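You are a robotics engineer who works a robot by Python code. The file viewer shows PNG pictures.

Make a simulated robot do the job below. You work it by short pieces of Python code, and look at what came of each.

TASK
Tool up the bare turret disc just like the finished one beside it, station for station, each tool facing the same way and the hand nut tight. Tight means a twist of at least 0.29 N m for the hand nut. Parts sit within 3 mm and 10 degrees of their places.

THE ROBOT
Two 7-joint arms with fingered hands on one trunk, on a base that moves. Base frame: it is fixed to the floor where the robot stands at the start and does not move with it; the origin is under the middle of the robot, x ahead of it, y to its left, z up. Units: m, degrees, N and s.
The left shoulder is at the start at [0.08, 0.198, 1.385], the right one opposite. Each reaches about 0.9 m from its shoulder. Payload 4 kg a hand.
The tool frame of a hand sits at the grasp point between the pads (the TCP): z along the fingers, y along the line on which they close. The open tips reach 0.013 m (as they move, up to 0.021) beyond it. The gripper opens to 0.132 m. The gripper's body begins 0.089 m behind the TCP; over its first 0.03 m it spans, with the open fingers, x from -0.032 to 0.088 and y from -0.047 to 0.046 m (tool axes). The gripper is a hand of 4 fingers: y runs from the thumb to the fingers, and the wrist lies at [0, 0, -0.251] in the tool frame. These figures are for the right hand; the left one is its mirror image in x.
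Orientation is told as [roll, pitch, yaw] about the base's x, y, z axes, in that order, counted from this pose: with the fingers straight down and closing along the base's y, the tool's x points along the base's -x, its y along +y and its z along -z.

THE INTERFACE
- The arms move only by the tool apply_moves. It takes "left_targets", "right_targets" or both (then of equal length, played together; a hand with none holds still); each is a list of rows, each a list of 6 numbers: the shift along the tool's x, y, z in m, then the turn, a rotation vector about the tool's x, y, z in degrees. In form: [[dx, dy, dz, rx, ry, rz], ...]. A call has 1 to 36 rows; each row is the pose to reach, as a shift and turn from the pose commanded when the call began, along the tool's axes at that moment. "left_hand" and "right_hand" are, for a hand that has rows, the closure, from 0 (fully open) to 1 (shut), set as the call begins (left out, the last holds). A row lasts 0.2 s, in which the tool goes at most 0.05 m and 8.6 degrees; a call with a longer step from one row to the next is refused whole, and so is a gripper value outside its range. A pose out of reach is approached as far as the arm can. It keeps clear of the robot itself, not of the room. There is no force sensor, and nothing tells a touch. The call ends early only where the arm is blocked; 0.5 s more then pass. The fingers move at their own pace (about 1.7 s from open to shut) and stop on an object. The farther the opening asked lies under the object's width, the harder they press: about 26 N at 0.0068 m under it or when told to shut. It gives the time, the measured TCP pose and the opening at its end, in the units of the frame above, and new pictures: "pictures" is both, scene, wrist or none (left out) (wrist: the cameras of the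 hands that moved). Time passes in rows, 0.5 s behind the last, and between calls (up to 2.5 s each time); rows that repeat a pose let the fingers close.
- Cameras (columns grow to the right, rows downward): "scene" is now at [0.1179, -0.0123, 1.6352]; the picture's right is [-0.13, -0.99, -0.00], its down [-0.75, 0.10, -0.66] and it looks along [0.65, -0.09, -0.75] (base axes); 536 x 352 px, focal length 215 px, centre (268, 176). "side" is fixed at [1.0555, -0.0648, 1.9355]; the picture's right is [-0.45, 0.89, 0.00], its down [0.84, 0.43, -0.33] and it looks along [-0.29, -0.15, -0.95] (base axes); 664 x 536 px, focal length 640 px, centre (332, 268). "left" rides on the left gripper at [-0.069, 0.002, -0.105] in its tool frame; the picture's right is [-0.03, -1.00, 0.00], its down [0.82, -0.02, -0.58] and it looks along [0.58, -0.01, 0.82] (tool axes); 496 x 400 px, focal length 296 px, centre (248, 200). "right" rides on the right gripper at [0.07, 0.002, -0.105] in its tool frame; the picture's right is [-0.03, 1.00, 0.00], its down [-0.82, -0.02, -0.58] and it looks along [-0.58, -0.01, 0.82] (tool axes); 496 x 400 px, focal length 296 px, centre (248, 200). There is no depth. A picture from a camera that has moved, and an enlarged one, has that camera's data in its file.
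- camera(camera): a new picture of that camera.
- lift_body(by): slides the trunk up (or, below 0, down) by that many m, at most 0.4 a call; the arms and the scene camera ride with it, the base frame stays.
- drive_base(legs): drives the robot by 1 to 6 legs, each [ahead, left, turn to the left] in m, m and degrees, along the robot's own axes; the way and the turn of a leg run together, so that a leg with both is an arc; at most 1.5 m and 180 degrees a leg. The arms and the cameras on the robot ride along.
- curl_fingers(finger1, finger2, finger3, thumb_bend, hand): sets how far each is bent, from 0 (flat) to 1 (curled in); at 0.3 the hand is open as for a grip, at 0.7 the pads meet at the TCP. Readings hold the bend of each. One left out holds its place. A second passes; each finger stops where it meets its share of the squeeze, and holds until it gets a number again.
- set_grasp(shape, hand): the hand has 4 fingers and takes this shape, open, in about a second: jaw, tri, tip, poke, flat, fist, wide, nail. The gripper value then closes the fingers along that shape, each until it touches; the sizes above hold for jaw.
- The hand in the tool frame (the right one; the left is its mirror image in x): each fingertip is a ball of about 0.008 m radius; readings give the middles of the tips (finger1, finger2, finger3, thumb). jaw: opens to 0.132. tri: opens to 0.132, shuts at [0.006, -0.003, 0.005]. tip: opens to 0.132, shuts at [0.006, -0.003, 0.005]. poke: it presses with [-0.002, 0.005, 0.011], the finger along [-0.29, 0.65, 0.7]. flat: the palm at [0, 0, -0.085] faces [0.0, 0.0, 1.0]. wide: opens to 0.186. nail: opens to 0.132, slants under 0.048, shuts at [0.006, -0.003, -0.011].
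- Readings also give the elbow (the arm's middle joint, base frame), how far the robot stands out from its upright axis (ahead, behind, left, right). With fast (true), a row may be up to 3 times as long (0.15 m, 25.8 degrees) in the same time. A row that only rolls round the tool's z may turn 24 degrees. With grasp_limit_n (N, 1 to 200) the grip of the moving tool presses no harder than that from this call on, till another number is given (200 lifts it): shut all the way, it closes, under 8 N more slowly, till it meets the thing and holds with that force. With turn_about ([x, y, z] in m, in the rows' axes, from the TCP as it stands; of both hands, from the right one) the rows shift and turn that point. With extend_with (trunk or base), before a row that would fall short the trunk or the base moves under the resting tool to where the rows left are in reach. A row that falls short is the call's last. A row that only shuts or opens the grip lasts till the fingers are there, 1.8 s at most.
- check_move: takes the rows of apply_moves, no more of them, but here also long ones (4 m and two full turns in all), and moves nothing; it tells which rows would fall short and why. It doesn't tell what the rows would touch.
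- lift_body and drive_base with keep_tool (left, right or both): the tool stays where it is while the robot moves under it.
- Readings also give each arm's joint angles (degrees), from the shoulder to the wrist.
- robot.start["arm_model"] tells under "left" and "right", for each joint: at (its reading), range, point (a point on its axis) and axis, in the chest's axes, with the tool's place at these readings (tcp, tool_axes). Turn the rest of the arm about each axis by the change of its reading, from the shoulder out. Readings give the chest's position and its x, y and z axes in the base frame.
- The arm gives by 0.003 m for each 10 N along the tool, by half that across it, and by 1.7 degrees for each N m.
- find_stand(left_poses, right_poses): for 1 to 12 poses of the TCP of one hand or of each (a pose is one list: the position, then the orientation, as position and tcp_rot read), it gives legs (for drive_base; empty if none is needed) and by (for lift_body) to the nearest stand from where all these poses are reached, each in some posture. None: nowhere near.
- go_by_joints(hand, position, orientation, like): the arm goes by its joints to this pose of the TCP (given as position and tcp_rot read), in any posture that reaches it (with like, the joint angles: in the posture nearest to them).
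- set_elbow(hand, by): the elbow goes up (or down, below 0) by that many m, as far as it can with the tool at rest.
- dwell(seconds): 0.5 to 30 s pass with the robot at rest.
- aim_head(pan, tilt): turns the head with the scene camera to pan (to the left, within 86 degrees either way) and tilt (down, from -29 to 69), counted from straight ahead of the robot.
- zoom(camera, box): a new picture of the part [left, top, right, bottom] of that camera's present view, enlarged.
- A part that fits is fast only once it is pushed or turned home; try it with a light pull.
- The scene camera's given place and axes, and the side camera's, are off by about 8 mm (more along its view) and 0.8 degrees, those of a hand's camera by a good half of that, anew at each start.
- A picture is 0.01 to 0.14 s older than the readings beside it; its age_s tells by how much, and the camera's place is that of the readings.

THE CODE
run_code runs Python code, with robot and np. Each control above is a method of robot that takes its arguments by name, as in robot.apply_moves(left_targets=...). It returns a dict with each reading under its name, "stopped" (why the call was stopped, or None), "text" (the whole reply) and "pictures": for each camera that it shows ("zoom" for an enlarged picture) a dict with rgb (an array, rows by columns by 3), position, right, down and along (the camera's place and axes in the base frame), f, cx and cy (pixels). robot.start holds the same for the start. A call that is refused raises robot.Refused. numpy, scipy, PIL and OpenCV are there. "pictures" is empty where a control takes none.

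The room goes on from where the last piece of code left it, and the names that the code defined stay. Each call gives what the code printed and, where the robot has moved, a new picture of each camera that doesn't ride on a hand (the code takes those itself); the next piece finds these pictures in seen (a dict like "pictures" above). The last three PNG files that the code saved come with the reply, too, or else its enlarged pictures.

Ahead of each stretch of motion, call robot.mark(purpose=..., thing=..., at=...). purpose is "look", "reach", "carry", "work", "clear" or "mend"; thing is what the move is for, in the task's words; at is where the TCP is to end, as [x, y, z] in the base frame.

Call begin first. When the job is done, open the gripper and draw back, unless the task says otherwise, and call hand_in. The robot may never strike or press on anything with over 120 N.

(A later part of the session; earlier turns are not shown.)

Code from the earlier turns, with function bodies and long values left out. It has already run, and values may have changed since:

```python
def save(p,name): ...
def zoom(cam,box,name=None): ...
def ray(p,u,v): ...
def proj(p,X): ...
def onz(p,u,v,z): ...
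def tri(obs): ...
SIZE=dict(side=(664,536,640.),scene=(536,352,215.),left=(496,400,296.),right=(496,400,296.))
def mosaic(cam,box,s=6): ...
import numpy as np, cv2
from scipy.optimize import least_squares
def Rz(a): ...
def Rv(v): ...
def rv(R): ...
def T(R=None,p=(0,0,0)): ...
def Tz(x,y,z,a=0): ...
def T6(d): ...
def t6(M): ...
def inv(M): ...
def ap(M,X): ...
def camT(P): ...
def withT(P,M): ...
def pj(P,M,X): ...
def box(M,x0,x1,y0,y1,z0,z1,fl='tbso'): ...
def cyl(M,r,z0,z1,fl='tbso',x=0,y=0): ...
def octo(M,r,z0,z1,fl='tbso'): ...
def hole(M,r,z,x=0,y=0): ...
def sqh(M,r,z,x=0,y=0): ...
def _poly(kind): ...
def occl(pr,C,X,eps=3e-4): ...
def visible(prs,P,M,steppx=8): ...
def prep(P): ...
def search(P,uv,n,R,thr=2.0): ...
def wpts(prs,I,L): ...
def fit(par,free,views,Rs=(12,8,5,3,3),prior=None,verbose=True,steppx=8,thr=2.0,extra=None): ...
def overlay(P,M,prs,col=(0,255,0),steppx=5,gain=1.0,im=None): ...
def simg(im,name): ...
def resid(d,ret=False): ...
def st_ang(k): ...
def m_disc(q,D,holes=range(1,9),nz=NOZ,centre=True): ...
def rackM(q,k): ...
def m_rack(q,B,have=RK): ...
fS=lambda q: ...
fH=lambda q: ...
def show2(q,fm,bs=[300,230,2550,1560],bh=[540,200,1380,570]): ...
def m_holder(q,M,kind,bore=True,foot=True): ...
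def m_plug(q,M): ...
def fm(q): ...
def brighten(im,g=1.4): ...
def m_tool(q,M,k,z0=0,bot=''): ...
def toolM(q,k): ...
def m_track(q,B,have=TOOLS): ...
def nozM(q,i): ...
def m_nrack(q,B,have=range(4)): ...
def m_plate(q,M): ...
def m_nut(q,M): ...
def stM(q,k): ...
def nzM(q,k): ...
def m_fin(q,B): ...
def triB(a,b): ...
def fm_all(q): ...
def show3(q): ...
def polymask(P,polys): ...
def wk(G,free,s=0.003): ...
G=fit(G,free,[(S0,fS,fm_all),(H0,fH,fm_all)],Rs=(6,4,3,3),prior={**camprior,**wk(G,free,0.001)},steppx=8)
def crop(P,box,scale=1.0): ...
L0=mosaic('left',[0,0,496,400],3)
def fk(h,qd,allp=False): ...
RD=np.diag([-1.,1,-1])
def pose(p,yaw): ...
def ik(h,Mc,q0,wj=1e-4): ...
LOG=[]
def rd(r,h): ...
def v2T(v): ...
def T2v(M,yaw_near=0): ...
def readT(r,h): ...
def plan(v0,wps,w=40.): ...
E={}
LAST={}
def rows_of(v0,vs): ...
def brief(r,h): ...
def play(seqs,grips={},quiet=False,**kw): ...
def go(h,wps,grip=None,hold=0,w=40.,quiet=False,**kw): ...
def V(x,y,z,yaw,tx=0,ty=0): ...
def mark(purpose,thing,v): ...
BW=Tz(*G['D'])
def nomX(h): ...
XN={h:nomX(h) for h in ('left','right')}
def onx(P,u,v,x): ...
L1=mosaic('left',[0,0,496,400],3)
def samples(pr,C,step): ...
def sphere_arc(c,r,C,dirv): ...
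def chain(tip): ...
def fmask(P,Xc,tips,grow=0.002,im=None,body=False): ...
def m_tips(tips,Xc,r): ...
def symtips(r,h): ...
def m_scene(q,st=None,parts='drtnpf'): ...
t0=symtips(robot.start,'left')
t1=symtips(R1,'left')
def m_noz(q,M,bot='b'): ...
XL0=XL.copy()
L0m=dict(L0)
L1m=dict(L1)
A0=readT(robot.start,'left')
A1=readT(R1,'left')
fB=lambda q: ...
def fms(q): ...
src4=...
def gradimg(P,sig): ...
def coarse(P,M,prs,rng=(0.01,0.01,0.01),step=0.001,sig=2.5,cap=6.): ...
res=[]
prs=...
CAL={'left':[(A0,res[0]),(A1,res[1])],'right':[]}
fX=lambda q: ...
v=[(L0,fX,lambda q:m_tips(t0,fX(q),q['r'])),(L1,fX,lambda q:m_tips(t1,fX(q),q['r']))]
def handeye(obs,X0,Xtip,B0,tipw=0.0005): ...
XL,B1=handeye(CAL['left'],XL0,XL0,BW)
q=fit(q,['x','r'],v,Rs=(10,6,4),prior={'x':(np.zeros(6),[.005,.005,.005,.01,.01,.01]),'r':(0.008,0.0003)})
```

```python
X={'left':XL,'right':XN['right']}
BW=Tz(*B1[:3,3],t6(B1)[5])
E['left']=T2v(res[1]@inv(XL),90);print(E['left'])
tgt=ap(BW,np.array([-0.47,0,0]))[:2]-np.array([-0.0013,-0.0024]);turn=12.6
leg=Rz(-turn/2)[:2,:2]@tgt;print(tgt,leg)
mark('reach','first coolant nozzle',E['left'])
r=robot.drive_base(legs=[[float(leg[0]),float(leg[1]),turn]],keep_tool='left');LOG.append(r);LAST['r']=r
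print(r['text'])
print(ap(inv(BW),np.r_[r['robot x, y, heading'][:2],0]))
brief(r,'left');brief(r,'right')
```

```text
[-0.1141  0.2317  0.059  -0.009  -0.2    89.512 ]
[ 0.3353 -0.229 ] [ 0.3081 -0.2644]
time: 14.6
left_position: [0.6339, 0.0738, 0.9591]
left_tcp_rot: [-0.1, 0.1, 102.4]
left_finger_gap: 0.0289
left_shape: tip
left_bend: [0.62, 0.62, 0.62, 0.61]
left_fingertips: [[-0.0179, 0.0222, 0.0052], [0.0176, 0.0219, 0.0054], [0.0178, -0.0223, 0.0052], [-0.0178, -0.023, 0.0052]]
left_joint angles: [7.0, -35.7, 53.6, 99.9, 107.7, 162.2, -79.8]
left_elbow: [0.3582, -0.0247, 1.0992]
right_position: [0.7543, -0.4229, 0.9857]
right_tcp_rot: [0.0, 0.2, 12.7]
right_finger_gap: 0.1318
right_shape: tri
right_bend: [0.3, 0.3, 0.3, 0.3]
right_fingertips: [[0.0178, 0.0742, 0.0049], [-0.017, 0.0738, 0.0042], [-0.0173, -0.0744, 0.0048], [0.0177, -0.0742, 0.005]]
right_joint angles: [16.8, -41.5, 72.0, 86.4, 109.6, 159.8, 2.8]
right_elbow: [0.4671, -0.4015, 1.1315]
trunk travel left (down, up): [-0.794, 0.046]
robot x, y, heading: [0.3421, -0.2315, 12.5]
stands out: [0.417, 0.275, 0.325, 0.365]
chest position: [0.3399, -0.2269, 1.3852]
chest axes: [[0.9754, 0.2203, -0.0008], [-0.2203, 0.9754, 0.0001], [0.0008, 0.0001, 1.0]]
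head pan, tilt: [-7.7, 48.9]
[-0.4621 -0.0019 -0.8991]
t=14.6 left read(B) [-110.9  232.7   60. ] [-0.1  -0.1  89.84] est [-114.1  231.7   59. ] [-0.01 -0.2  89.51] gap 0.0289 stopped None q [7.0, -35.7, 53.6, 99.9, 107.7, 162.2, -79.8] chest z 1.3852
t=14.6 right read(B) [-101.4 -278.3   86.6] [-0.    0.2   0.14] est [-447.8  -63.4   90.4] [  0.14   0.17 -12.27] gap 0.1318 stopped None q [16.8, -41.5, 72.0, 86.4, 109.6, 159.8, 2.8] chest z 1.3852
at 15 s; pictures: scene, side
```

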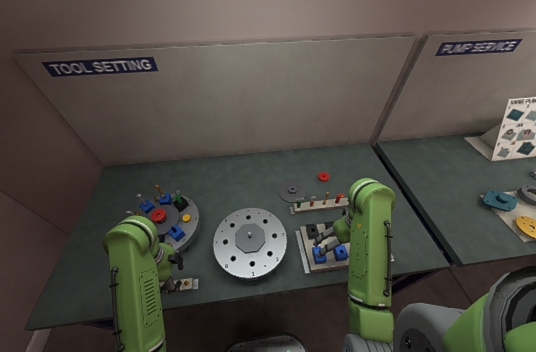

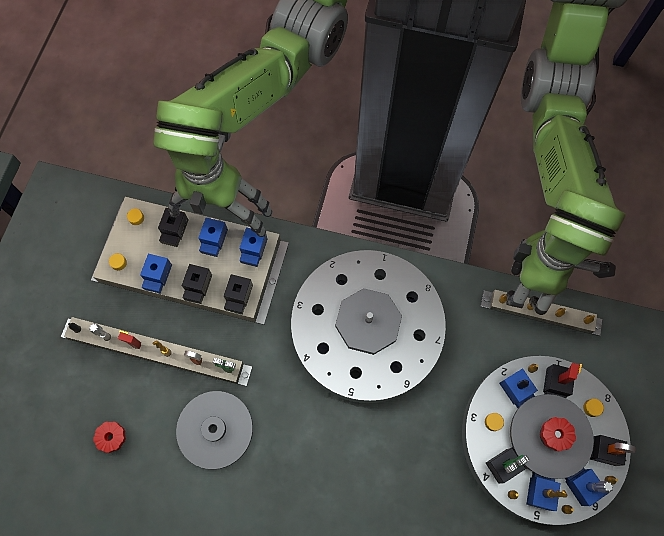

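```python
src5=r'''
def mosaic(cam,box,s=6):
    W,H,f0=SIZE[cam];bw,bh=W/s,H/s
    nx=int(np.ceil((box[2]-box[0])/bw-1e-6));ny=int(np.ceil((box[3]-box[1])/bh-1e-6))
    out=np.zeros((int((box[3]-box[1])*s),int((box[2]-box[0])*s),3),np.uint8);lab=np.zeros(out.shape[:2],np.uint8);P=None
    for j in range(ny):
        for i in range(nx):
            l=min(box[0]+i*bw,W-bw);t=min(box[1]+j*bh,H-bh)
            p=robot.zoom(camera=cam,box=[l,t,l+bw,t+bh])['pictures']['zoom']
            if P is None:
                P={k:p[k] for k in ('position','right','down','along','f')};P['cx']=(W/2-box[0])*s;P['cy']=(H/2-box[1])*s
            a=P['f']/p['f'];M=np.array([[a,0,P['cx']-a*p['cx']+0.5*(a-1)],[0,a,P['cy']-a*p['cy']+0.5*(a-1)]])
            w=cv2.warpAffine(p['rgb'],M,out.shape[1::-1],flags=cv2.INTER_CUBIC,borderMode=cv2.BORDER_REPLICATE)
            m=cv2.warpAffine(np.ones(p['rgb'].shape[:2],np.uint8),M,out.shape[1::-1],flags=cv2.INTER_NEAREST)
            m2=(cv2.dilate(m,np.ones((5,5)))>0)&(lab==0)|(m>0)
            out[m2]=w[m2];lab[m2]=1+j*nx+i
    P['rgb']=out;P['cam']=cam;P['seam']=(cv2.morphologyEx(lab,cv2.MORPH_GRADIENT,np.ones((7,7)))>0).astype(np.uint8)
    return P
def shot(h,s=3):
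    P=mosaic(h,[0,0,496,400],s);P['blur']=1.5;P['r']=LAST['r'];P['tips']=np.array(LAST['r'][h+'_fingertips'])
    P['mask']=fmask(P,X[h],P['tips'])|P['seam'];return P
def occ_only(prs): return [(k,M,s,'o') for k,M,s,f in prs if 'o' in f]
def fmt(v): return '[%.1f %.1f %.1f | %.2f %.2f %.2f]'%(*(np.array(v[:3])*1000),*v[3:6])
def locate(h,P=None,held=(),rng=0.003,parts='drtnpf',upd=True,cal=True,st=None,sig=(.002,.25)):
    """held: primitives in the tool frame (only to hide what lies behind them)"""
    P=P or shot(h);A=v2T(E[h]);prs=m_scene(G,st,parts)
    def withheld(A): return prs+[(k,A@M,s*np.array([1.08,1.08,1]),'o') for k,M,s,f in held if 'o' in f]
    d,s,sm=coarse(P,A@X[h],withheld(A),(rng,)*3,0.001 if rng>0.002 else 0.0005)
    A=T(None,-d)@A;pp=withheld(A)
    q=fit(dict(e=np.zeros(6)),['e'],[(P,lambda q:A@T6(q['e'])@X[h],lambda q:pp)],Rs=(10,6,4,3),prior={'e':(np.zeros(6),[sig[0]]*3+[sig[1]]*3)},verbose=0.5)
    A=A@T6(q['e']);v=T2v(A,E[h][5]);P['A']=A;P['prs']=withheld(A)
    rdv=T2v(inv(BW)@readT(P['r'],h),v[5])
    print(h,'seen',fmt(v),'seen-est',fmt(v-E[h]),'seen-read',fmt(v-rdv),'score %.2f/%.2f'%(s,sm))
    if cal: CAL[h].append((readT(P['r'],h),A@X[h]))
    if upd: E[h]=v
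    return P
def show(P,h,name='a.png',extra=(),box=None,scale=1.0,gain=1.4):
    Q=crop(P,box or [0,0,*P['rgb'].shape[1::-1]],scale)
    im=overlay(Q,P['A']@X[h],P['prs'],gain=gain,steppx=8)
    if len(extra): im=overlay(Q,X[h],list(extra),col=(255,0,255),im=im,steppx=6)
    simg(im,name)
'''
open('vis4.py','w').write(src5);exec(src5)
CAL={'left':[],'right':[]}
for h in E: E[h]=T2v(inv(BW)@readT(LAST['r'],h),E[h][5])
PL_=locate('left',rng=0.006);show(PL_,'left',scale=0.7)
# right camera: first the fingertips
PR_=shot('right');PRt=dict(PR_);PRt['mask']=PR_['seam'];tR=symtips(LAST['r'],'right')
fXr=lambda q:T(None,q['x'][:3])@XN['right']@T(Rv(q['x'][3:]))
d,s,sm=coarse(PRt,XN['right'],m_tips(tR,XN['right'],0.008),(0.009,)*3);print(d,s,sm)
q=fit(dict(x=np.r_[-d,0,0,0]),['x'],[(PRt,fXr,lambda q:m_tips(tR,fXr(q),0.008))],Rs=(15,10,6,4),prior={'x':(np.zeros(6),[.005,.005,.005,.3,.3,.3])})
X['right']=XR0=fXr(q);PR_['mask']=fmask(PR_,X['right'],PR_['tips'])|PR_['seam']
PR_=locate('right',PR_,rng=0.008,sig=(.004,1));show(PR_,'right','b.png',extra=m_tips(tR,X['right'],0.008))
```

```text
matched/of/median px [(554, 563, 0.43)]
left seen [-110.2 233.4 59.1 | -0.33 -0.28 89.87] seen-est [0.6 0.7 -0.8 | -0.23 -0.18 0.03] seen-read [0.6 0.7 -0.8 | -0.23 -0.18 0.03] score 0.75/0.30
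[ 0.003 -0.     0.004] 0.5407368422794466 0.2545765841542978
matched/of/median px [(58, 63, 0.84)]
   x [-0.0035 -0.0001 -0.0047  0.3388  0.1964 -0.2629] +- [0.0004 0.0006 0.0002 0.1849 0.209  0.0601]
matched/of/median px [(1475, 1551, 0.44)]
right seen [-99.5 -277.9 85.9 | -0.42 -0.37 0.35] seen-est [1.9 0.4 -0.6 | -0.42 -0.57 0.21] seen-read [1.9 0.4 -0.6 | -0.42 -0.57 0.21] score 0.65/0.28
at 15 s; pictures: a.png, b.png
```

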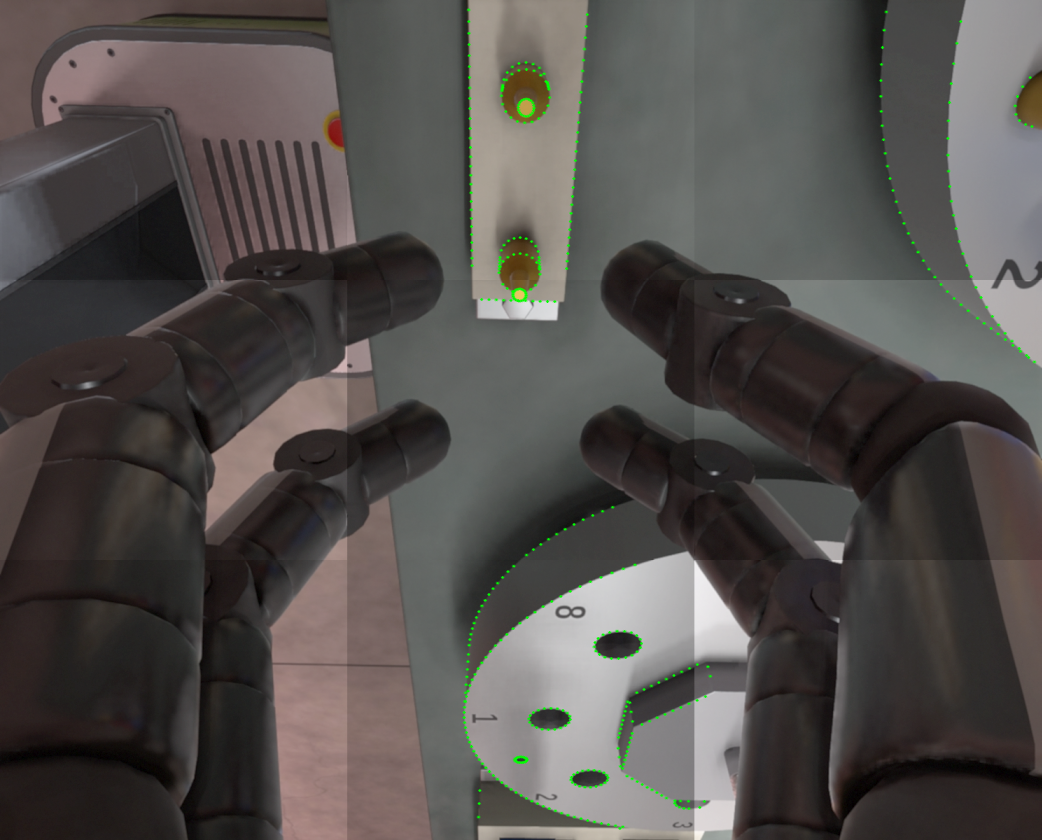

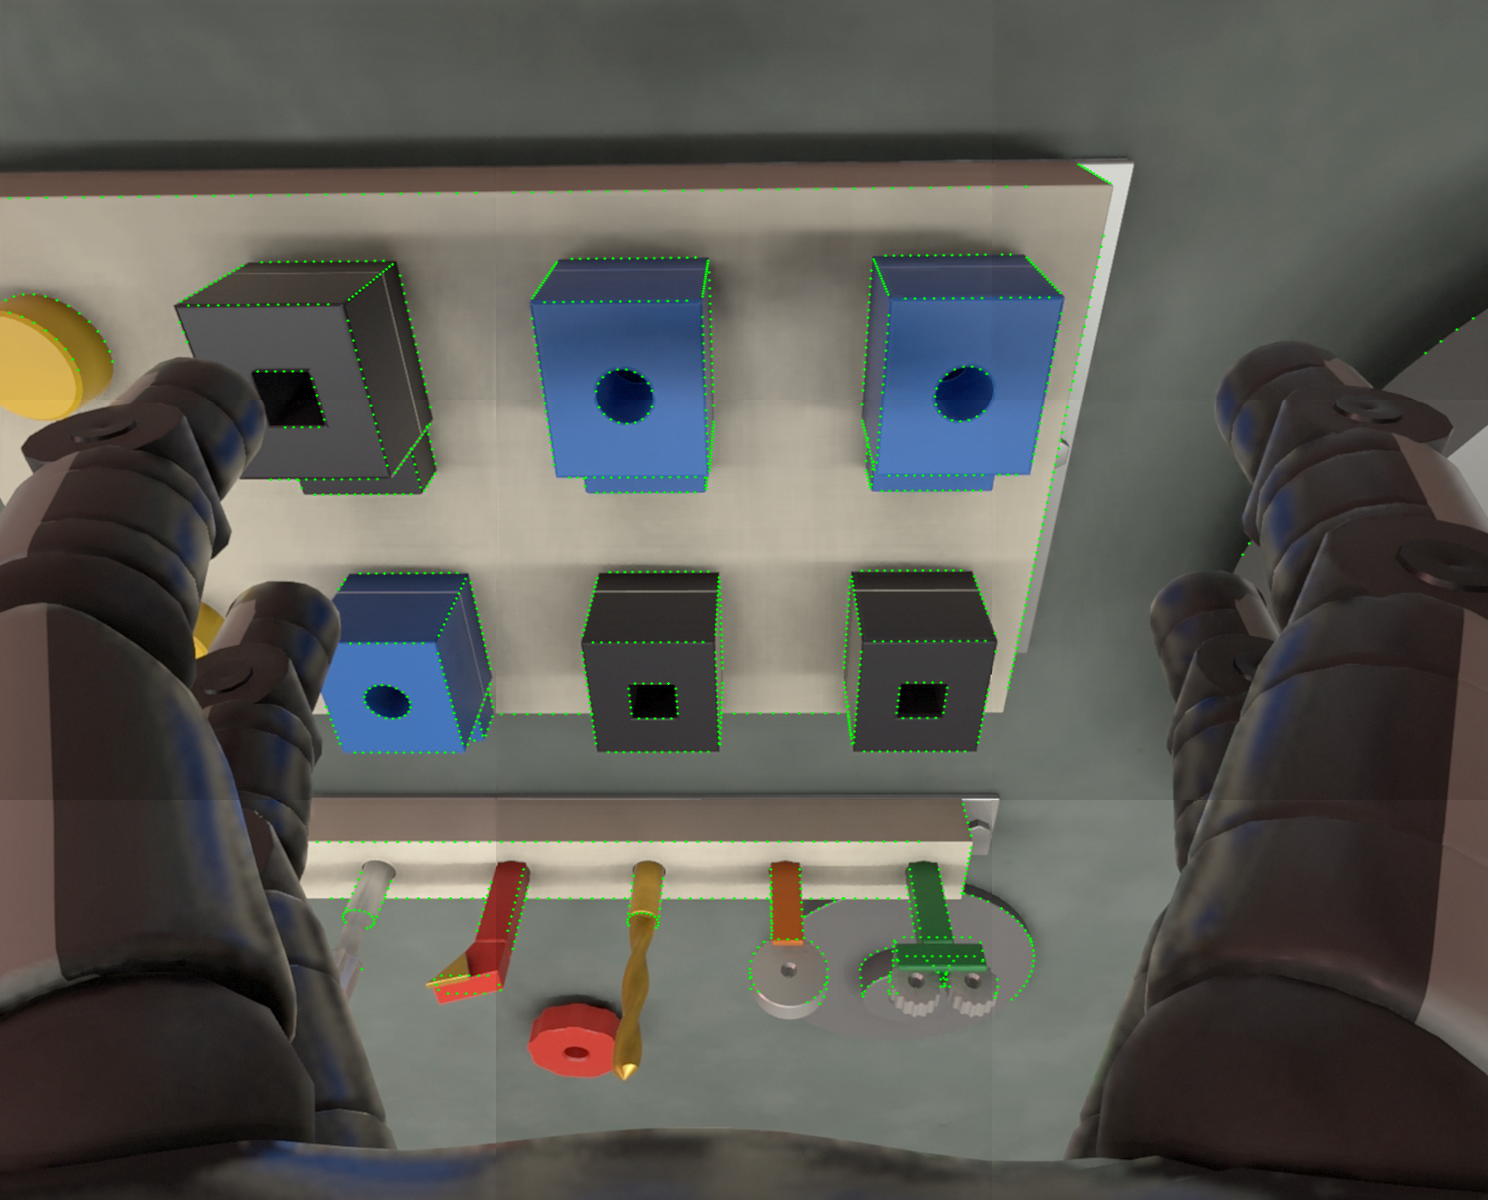

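```python
PAIR={'left':np.array([-0.018,0,0.005]),'right':np.array([0.018,0,0.005])}
def tcp_for(p,yaw,off):
    """TCP state that puts the tool-frame point off at p"""
    v=V(0,0,0,yaw);v[:3]=np.array(p)-v2T(v)[:3,:3]@off;return v
GZ=0.010
def noz_pick_pose(i,yaw=90): return tcp_for(nozM(G,i)[:3,3]+[0,0,GZ],yaw,PAIR['left'])
up=lambda v,dz:v+np.array([0,0,dz,0,0,0])
g=noz_pick_pose(0);print(fmt(g))
mark('reach','first coolant nozzle',g)
go('left',[(up(g,0.04),0.15,0.02),(up(g,0.008),0.08)])
P=locate('left');show(P,'left',scale=0.8)
```

```text
[-109.8 201.7 -24.7 | 0.00 0.00 90.00]
t=16.1 left read(B) [-111.4  200.8  -16.5] [-0.2   0.1  90.04] est [-109.8  201.7  -16.7] [ 0.  0. 90.] gap 0.0289 stopped None q [0.3, -28.4, 34.1, 102.6, 127.0, 139.0, -53.7] chest z 1.3833
matched/of/median px [(218, 229, 0.24)]
left seen [-110.0 201.0 -15.6 | -0.28 0.12 89.87] seen-est [-0.2 -0.8 1.1 | -0.28 0.12 -0.13] seen-read [1.4 0.1 0.9 | -0.08 0.02 -0.17] score 0.71/0.31
at 16 s; pictures: scene, side, a.png
```

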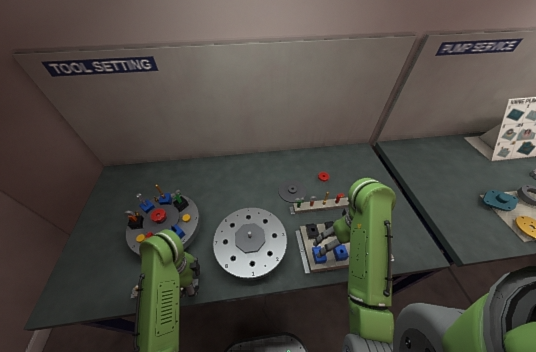

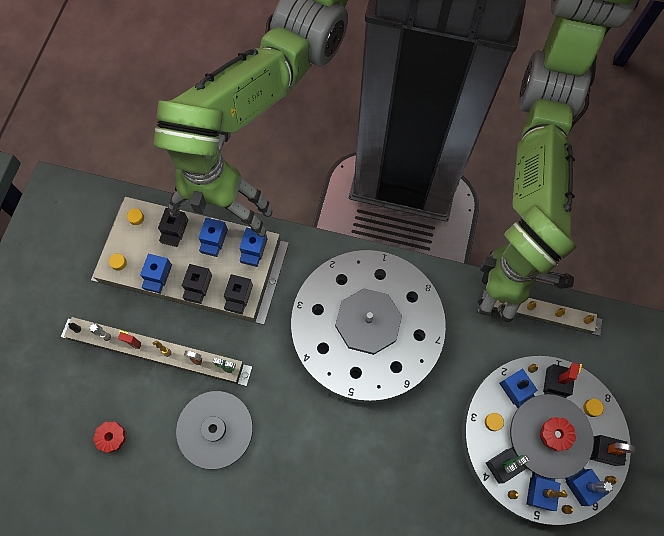

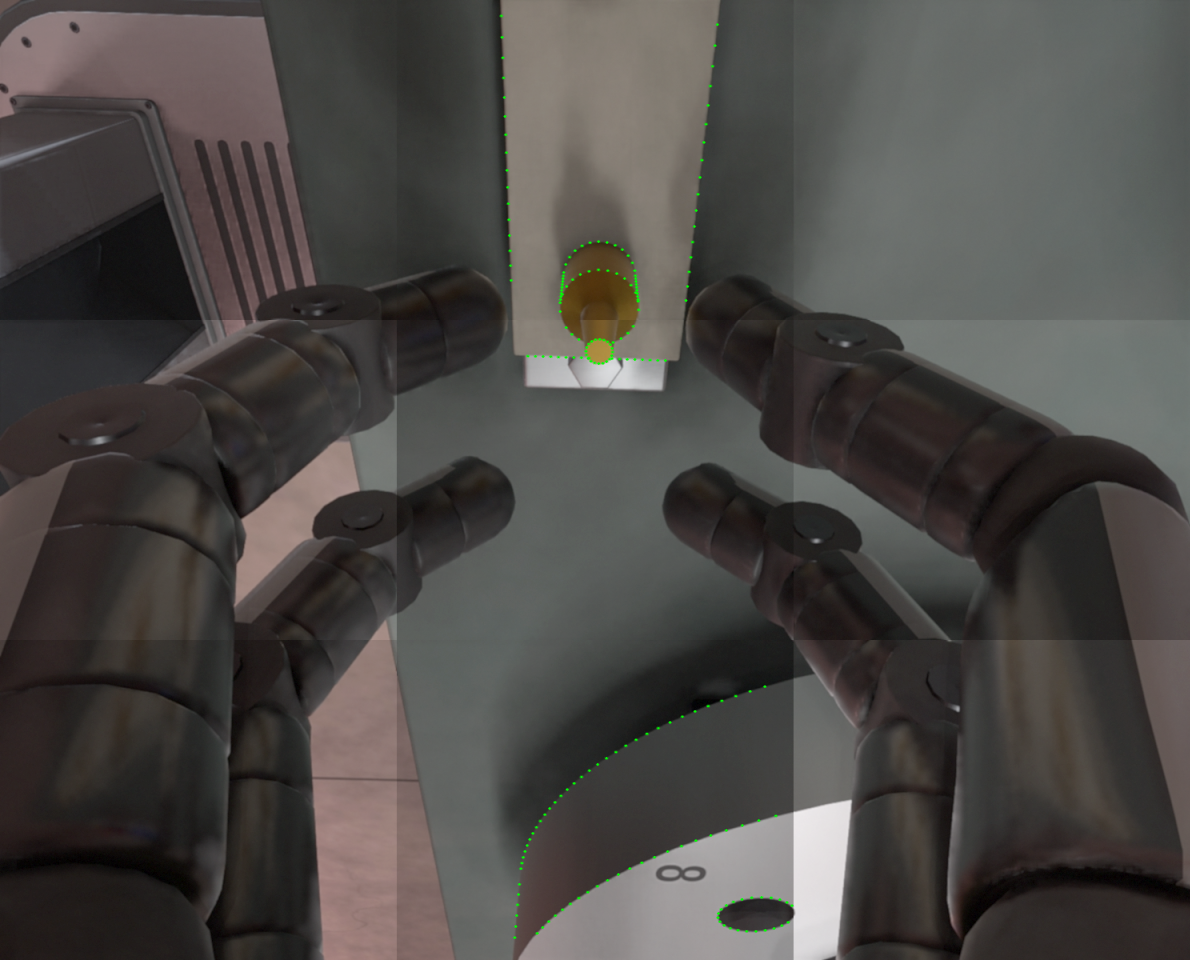

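```python
go('left',[(g,0.05)])
r=go('left',[],grip=1.0,hold=1,grasp_limit_n=15)
print(r['left_fingertips'],r['left_bend'])
P=locate('left');show(P,'left',box=[400,150,1100,750],scale=1.8)
print('nozzle in hand',fmt(t6(inv(P['A'])@nozM(G,0)@T(Rz(90)@RD))))
```

```text
t=17.2 left read(B) [-110.7  201.9  -25.5] [ 0.3   0.1  89.94] est [-109.8  201.7  -24.7] [ 0.  0. 90.] gap 0.0289 stopped None q [0.0, -27.6, 32.2, 102.3, 128.4, 136.3, -51.7] chest z 1.3833
t=18.5 left read(B) [-111.1  201.9  -25.4] [ 0.3   0.1  89.94] est [-109.8  201.7  -24.7] [ 0.  0. 90.] gap 0.0078 stopped None q [0.0, -27.6, 32.3, 102.3, 128.3, 136.4, -51.7] chest z 1.3833
[[-0.0187, 0.0157, 0.0061], [0.0181, 0.0073, 0.0056], [0.0179, -0.0066, 0.0066], [-0.0184, -0.0146, 0.0042]] [0.65, 0.7, 0.7, 0.66]
matched/of/median px [(142, 146, 0.24)]
left seen [-109.9 202.4 -25.7 | 0.20 -0.01 89.89] seen-est [-0.1 0.6 -1.0 | 0.20 -0.01 -0.11] seen-read [1.1 0.5 -0.2 | -0.10 -0.11 -0.05] score 0.67/0.26
nozzle in hand [-17.3 -0.1 14.1 | -0.01 0.20 -0.11]
at 19 s; pictures: scene, side, a.png
```

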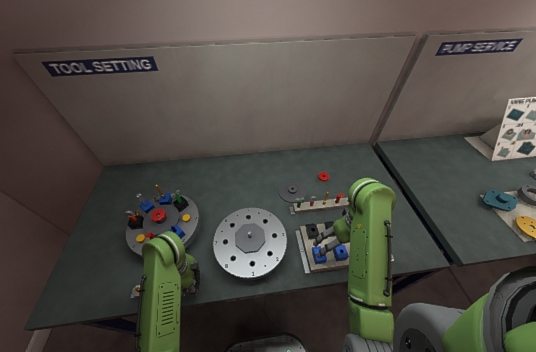

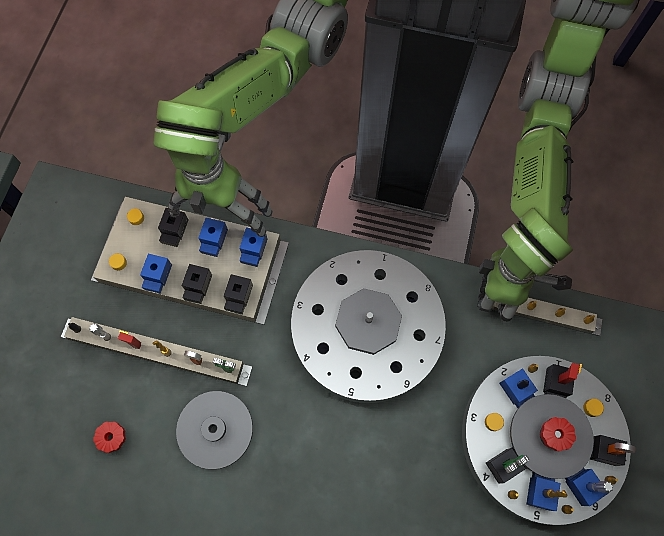

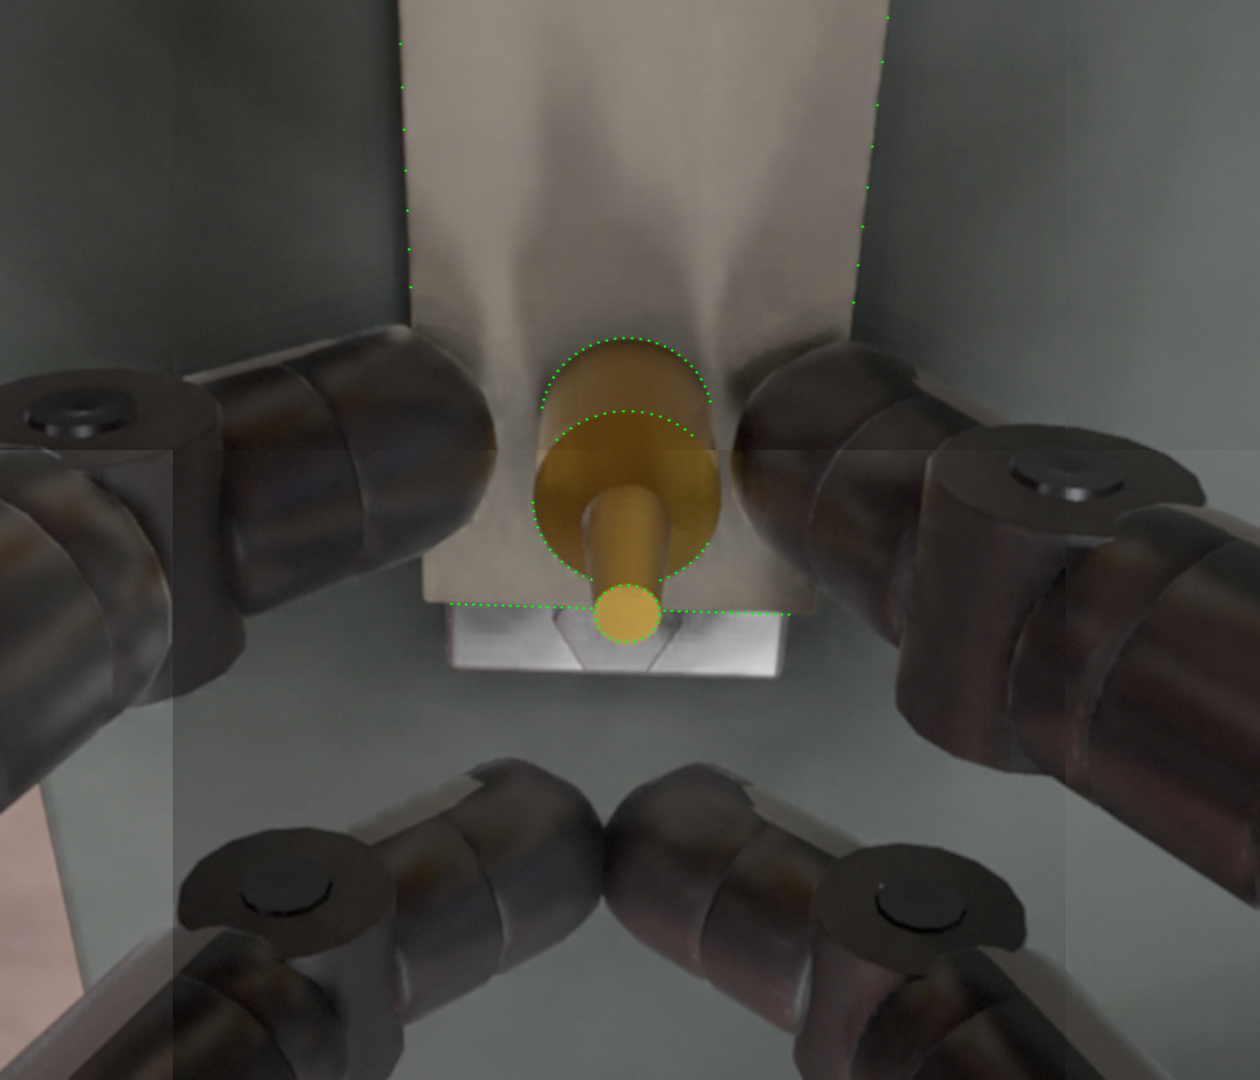

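```python
r=robot.camera(camera='left');print(r['text']);print(r.keys())
def fittips(P,h,tips=None,verbose=True):
    t=np.array(P['tips'] if tips is None else tips);Q=dict(P);Q['mask']=P['seam']
    qq=fit(dict(t=t.ravel()),['t'],[(Q,lambda q:X[h],lambda q:m_tips(q['t'].reshape(4,3),X[h],0.008))],Rs=(14,8,5,4),prior={'t':(t.ravel(),np.tile([.0003,.002,.002],4))},verbose=0.5)
    t=qq['t'].reshape(4,3)
    if verbose: print(np.round(t*1000,1).tolist())
    return t
t=fittips(P,'left');print(ap(inv(nozM(G,0))@P['A'],t)*1000)
p=zoom('left',[205,85,310,170]);simg(brighten(cv2.resize(p['rgb'],None,fx=2,fy=2),1.8),'a.png')
p=zoom('scene',[150,255,225,305]);simg(brighten(cv2.resize(p['rgb'],None,fx=2,fy=2),1.6),'b.png')
p=zoom('side',[455,260,565,349]);simg(brighten(cv2.resize(p['rgb'],None,fx=1.5,fy=1.5),1.6),'c.png')
```

```text
taken
dict_keys(['stopped', 'text', 'taken', 'pictures'])
matched/of/median px [(73, 77, 0.53)]
[[-18.7, 17.3, 5.4], [18.0, 8.2, 5.7], [17.9, -7.2, 5.7], [-18.5, -15.6, 6.0]]
[[-17.3751   1.3783   8.6998]
 [ -8.348  -35.3636   8.2246]
 [  7.0048 -35.2872   8.2942]
 [ 15.491    1.1085   8.1353]]
at 19 s; pictures: a.png, b.png, c.png
```

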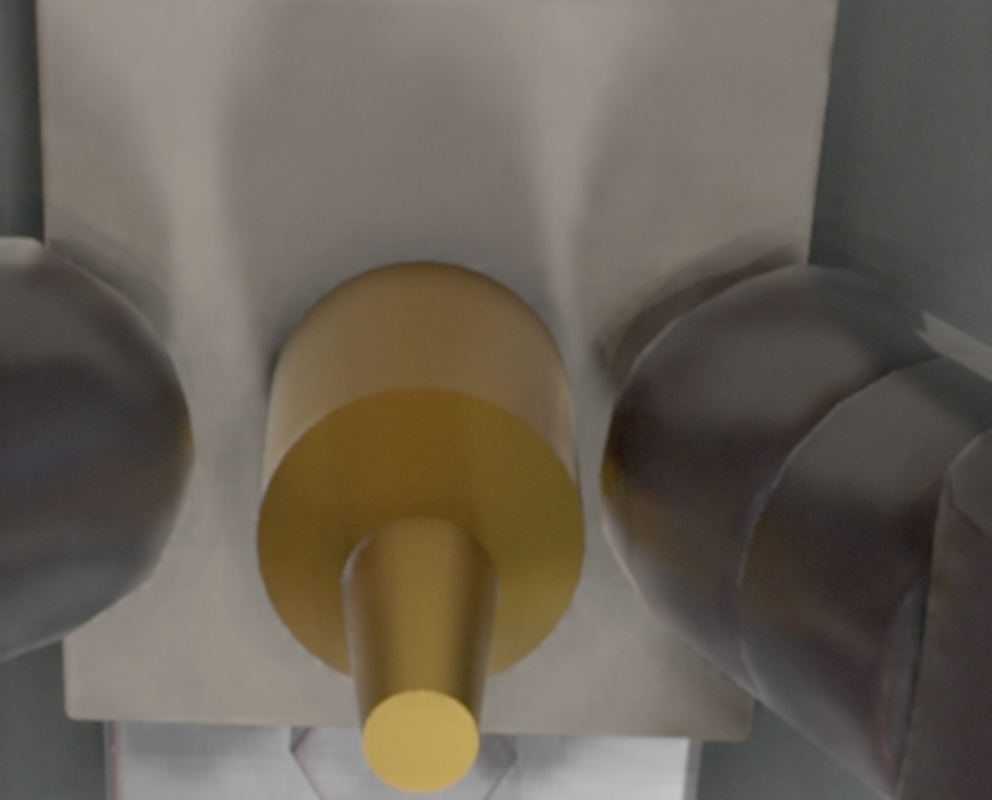

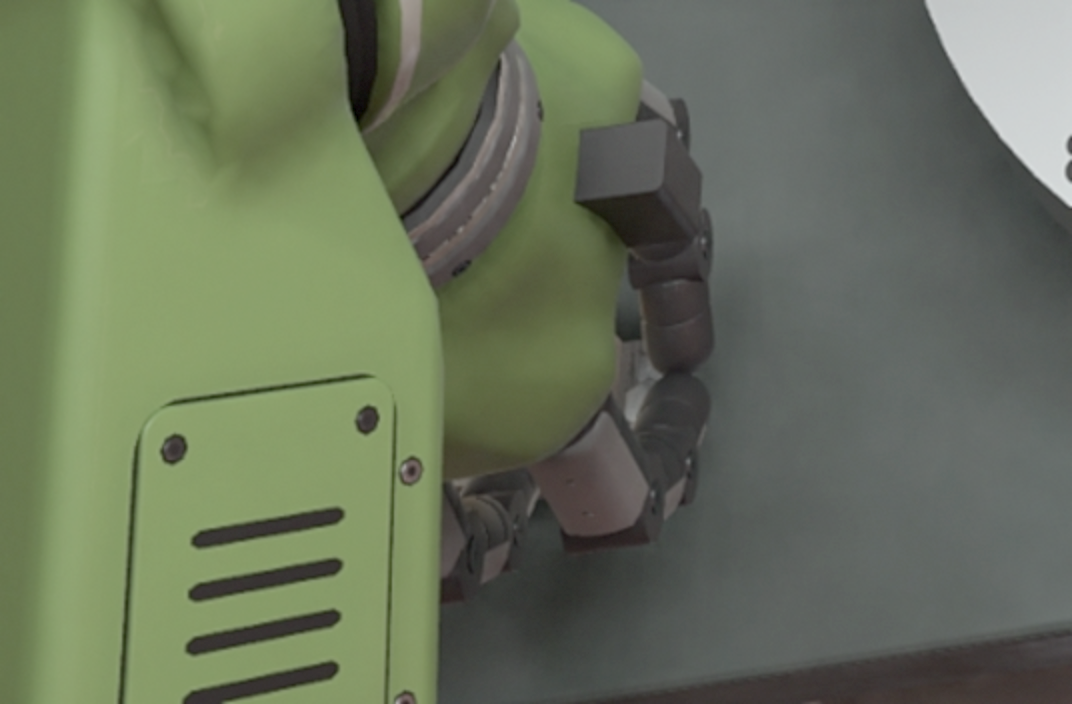

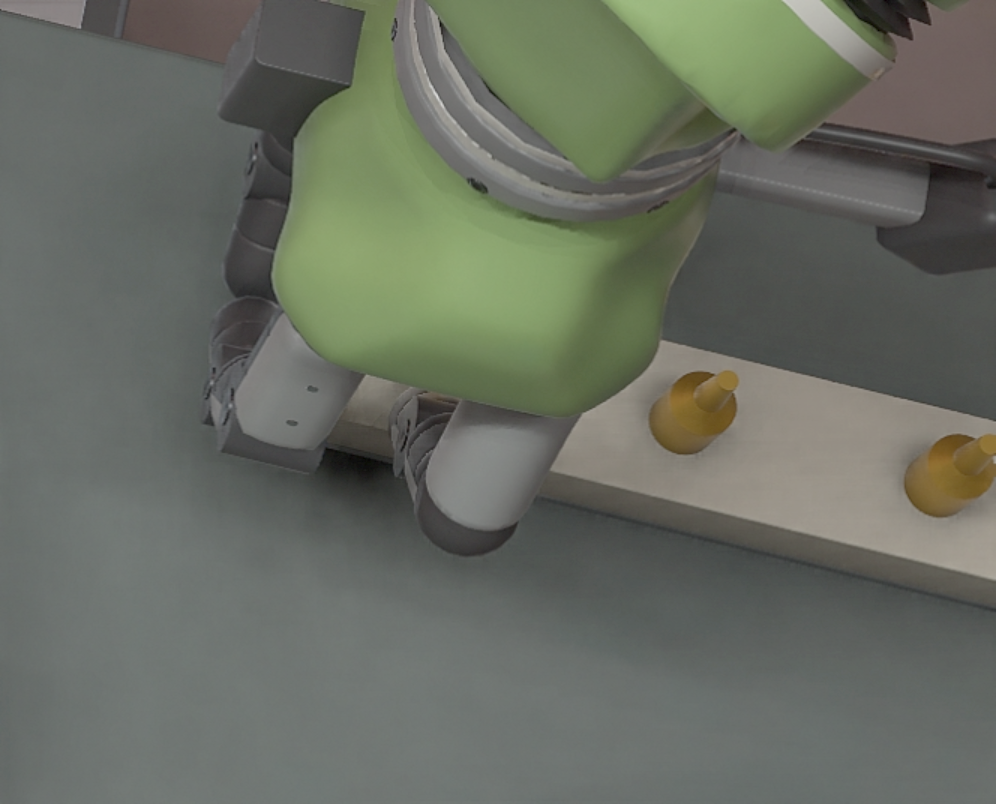

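```python
g2=g.copy();g2[2]=E['left'][2]+0.0025;g2[1]-=0.0005
mark('mend','first coolant nozzle',g2)
r=go('left',[(g2,0.02)],grip=1.0,hold=2)
print(r['left_fingertips'],r['left_bend'])
P=locate('left');show(P,'left',box=[400,150,1100,750],scale=1.5)
t=fittips(P,'left');print(ap(inv(nozM(G,0))@P['A'],t)*1000)
```

```text
t=19.5 left read(B) [-110.5  201.9  -25.2] [ 0.3   0.2  89.84] est [-109.8  201.2  -23.2] [ 0.  0. 90.] gap 0.0078 stopped None q [-0.2, -27.6, 32.4, 102.2, 128.1, 136.7, -51.9] chest z 1.3836
[[-0.0182, 0.0164, 0.0062], [0.0184, 0.0063, 0.0039], [0.0173, -0.005, 0.0039], [-0.0177, -0.0151, 0.0069]] [0.65, 0.71, 0.72, 0.66]
matched/of/median px [(150, 155, 0.29)]
left seen [-109.6 202.4 -25.5 | 0.18 0.23 89.80] seen-est [0.2 1.1 -2.3 | 0.18 0.23 -0.20] seen-read [0.9 0.5 -0.3 | -0.12 0.03 -0.04] score 0.64/0.25
matched/of/median px [(62, 75, 0.65)]
[[-18.2, 17.4, 6.4], [18.3, 6.4, 4.4], [17.3, -4.9, 3.0], [-17.8, -14.5, 7.9]]
[[-17.1324   0.926    7.8884]
 [ -6.3228 -35.661    9.7445]
 [  4.9978 -34.6654  11.1176]
 [ 14.699    0.3569   6.321 ]]
at 20 s; pictures: scene, side, a.png
```

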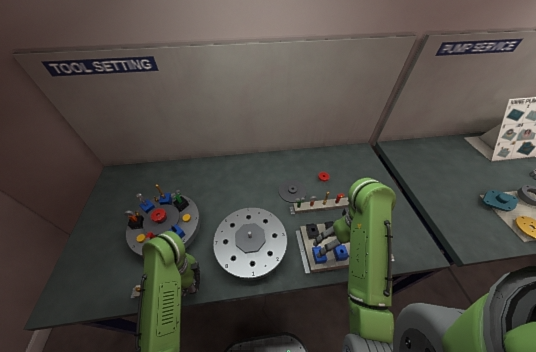

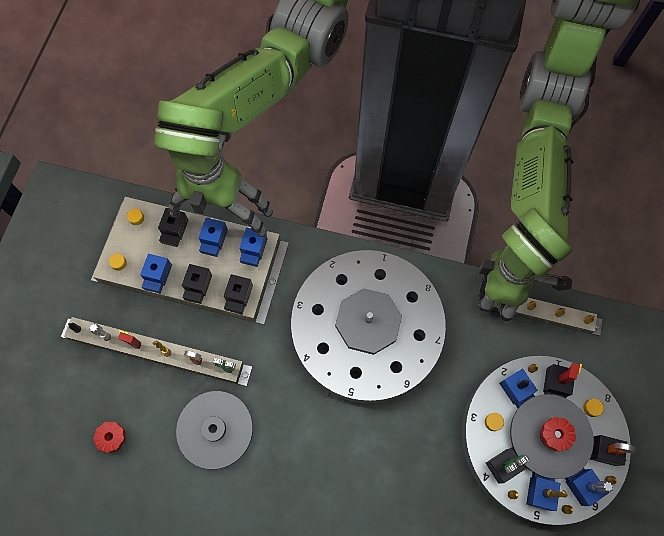

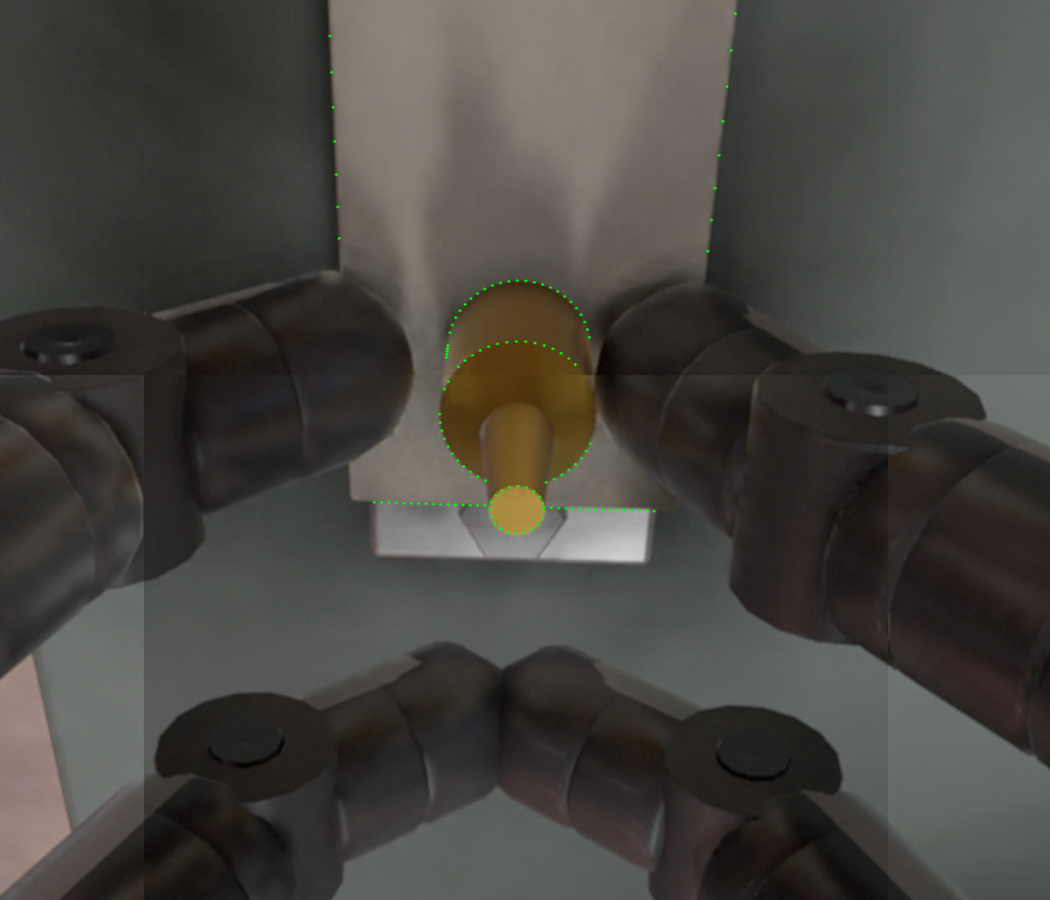

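```python
mark('mend','first coolant nozzle',g2)
r=go('left',[],grip=0.82,hold=1)
print(r['left_fingertips'],r['left_bend'])
P=locate('left');show(P,'left',box=[400,150,1100,750],scale=1.5)
t=fittips(P,'left');print(ap(inv(nozM(G,0))@P['A'],t)*1000)
p=zoom('scene',[150,255,225,305]);simg(brighten(cv2.resize(p['rgb'],None,fx=2,fy=2),1.6),'b.png')
p=zoom('scene',[305,215,365,260]);simg(brighten(cv2.resize(p['rgb'],None,fx=2,fy=2),1.6),'c.png')
```

```text
t=20.5 left read(B) [-109.   199.5  -24.5] [ 0.2   0.   90.04] est [-109.6  202.4  -25.5] [ 0.18  0.23 89.8 ] gap 0.0238 stopped None q [-0.2, -27.7, 32.5, 102.5, 128.2, 136.8, -51.5] chest z 1.3839
[[-0.0176, 0.02, 0.0049], [0.0178, 0.0196, 0.0052], [0.0166, -0.0189, 0.0046], [-0.0193, -0.0195, 0.0052]] [0.63, 0.63, 0.63, 0.63]
matched/of/median px [(185, 191, 0.27)]
left seen [-109.3 200.6 -23.6 | 0.05 0.09 90.13] seen-est [0.4 -1.8 1.8 | -0.14 -0.15 0.33] seen-read [-0.2 1.1 0.9 | -0.15 0.09 0.09] score 0.66/0.27
matched/of/median px [(74, 76, 0.72)]
[[-17.5, 20.7, 6.3], [17.8, 19.5, 4.6], [16.7, -18.8, 3.4], [-19.2, -19.6, 3.6]]
[[-20.2161  -1.6785   9.7379]
 [-18.971  -36.9896  11.4131]
 [ 19.3845 -35.7609  12.5603]
 [ 20.0891   0.1186  12.4611]]
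at 21 s; pictures: scene, side, a.png, b.png, c.png
```

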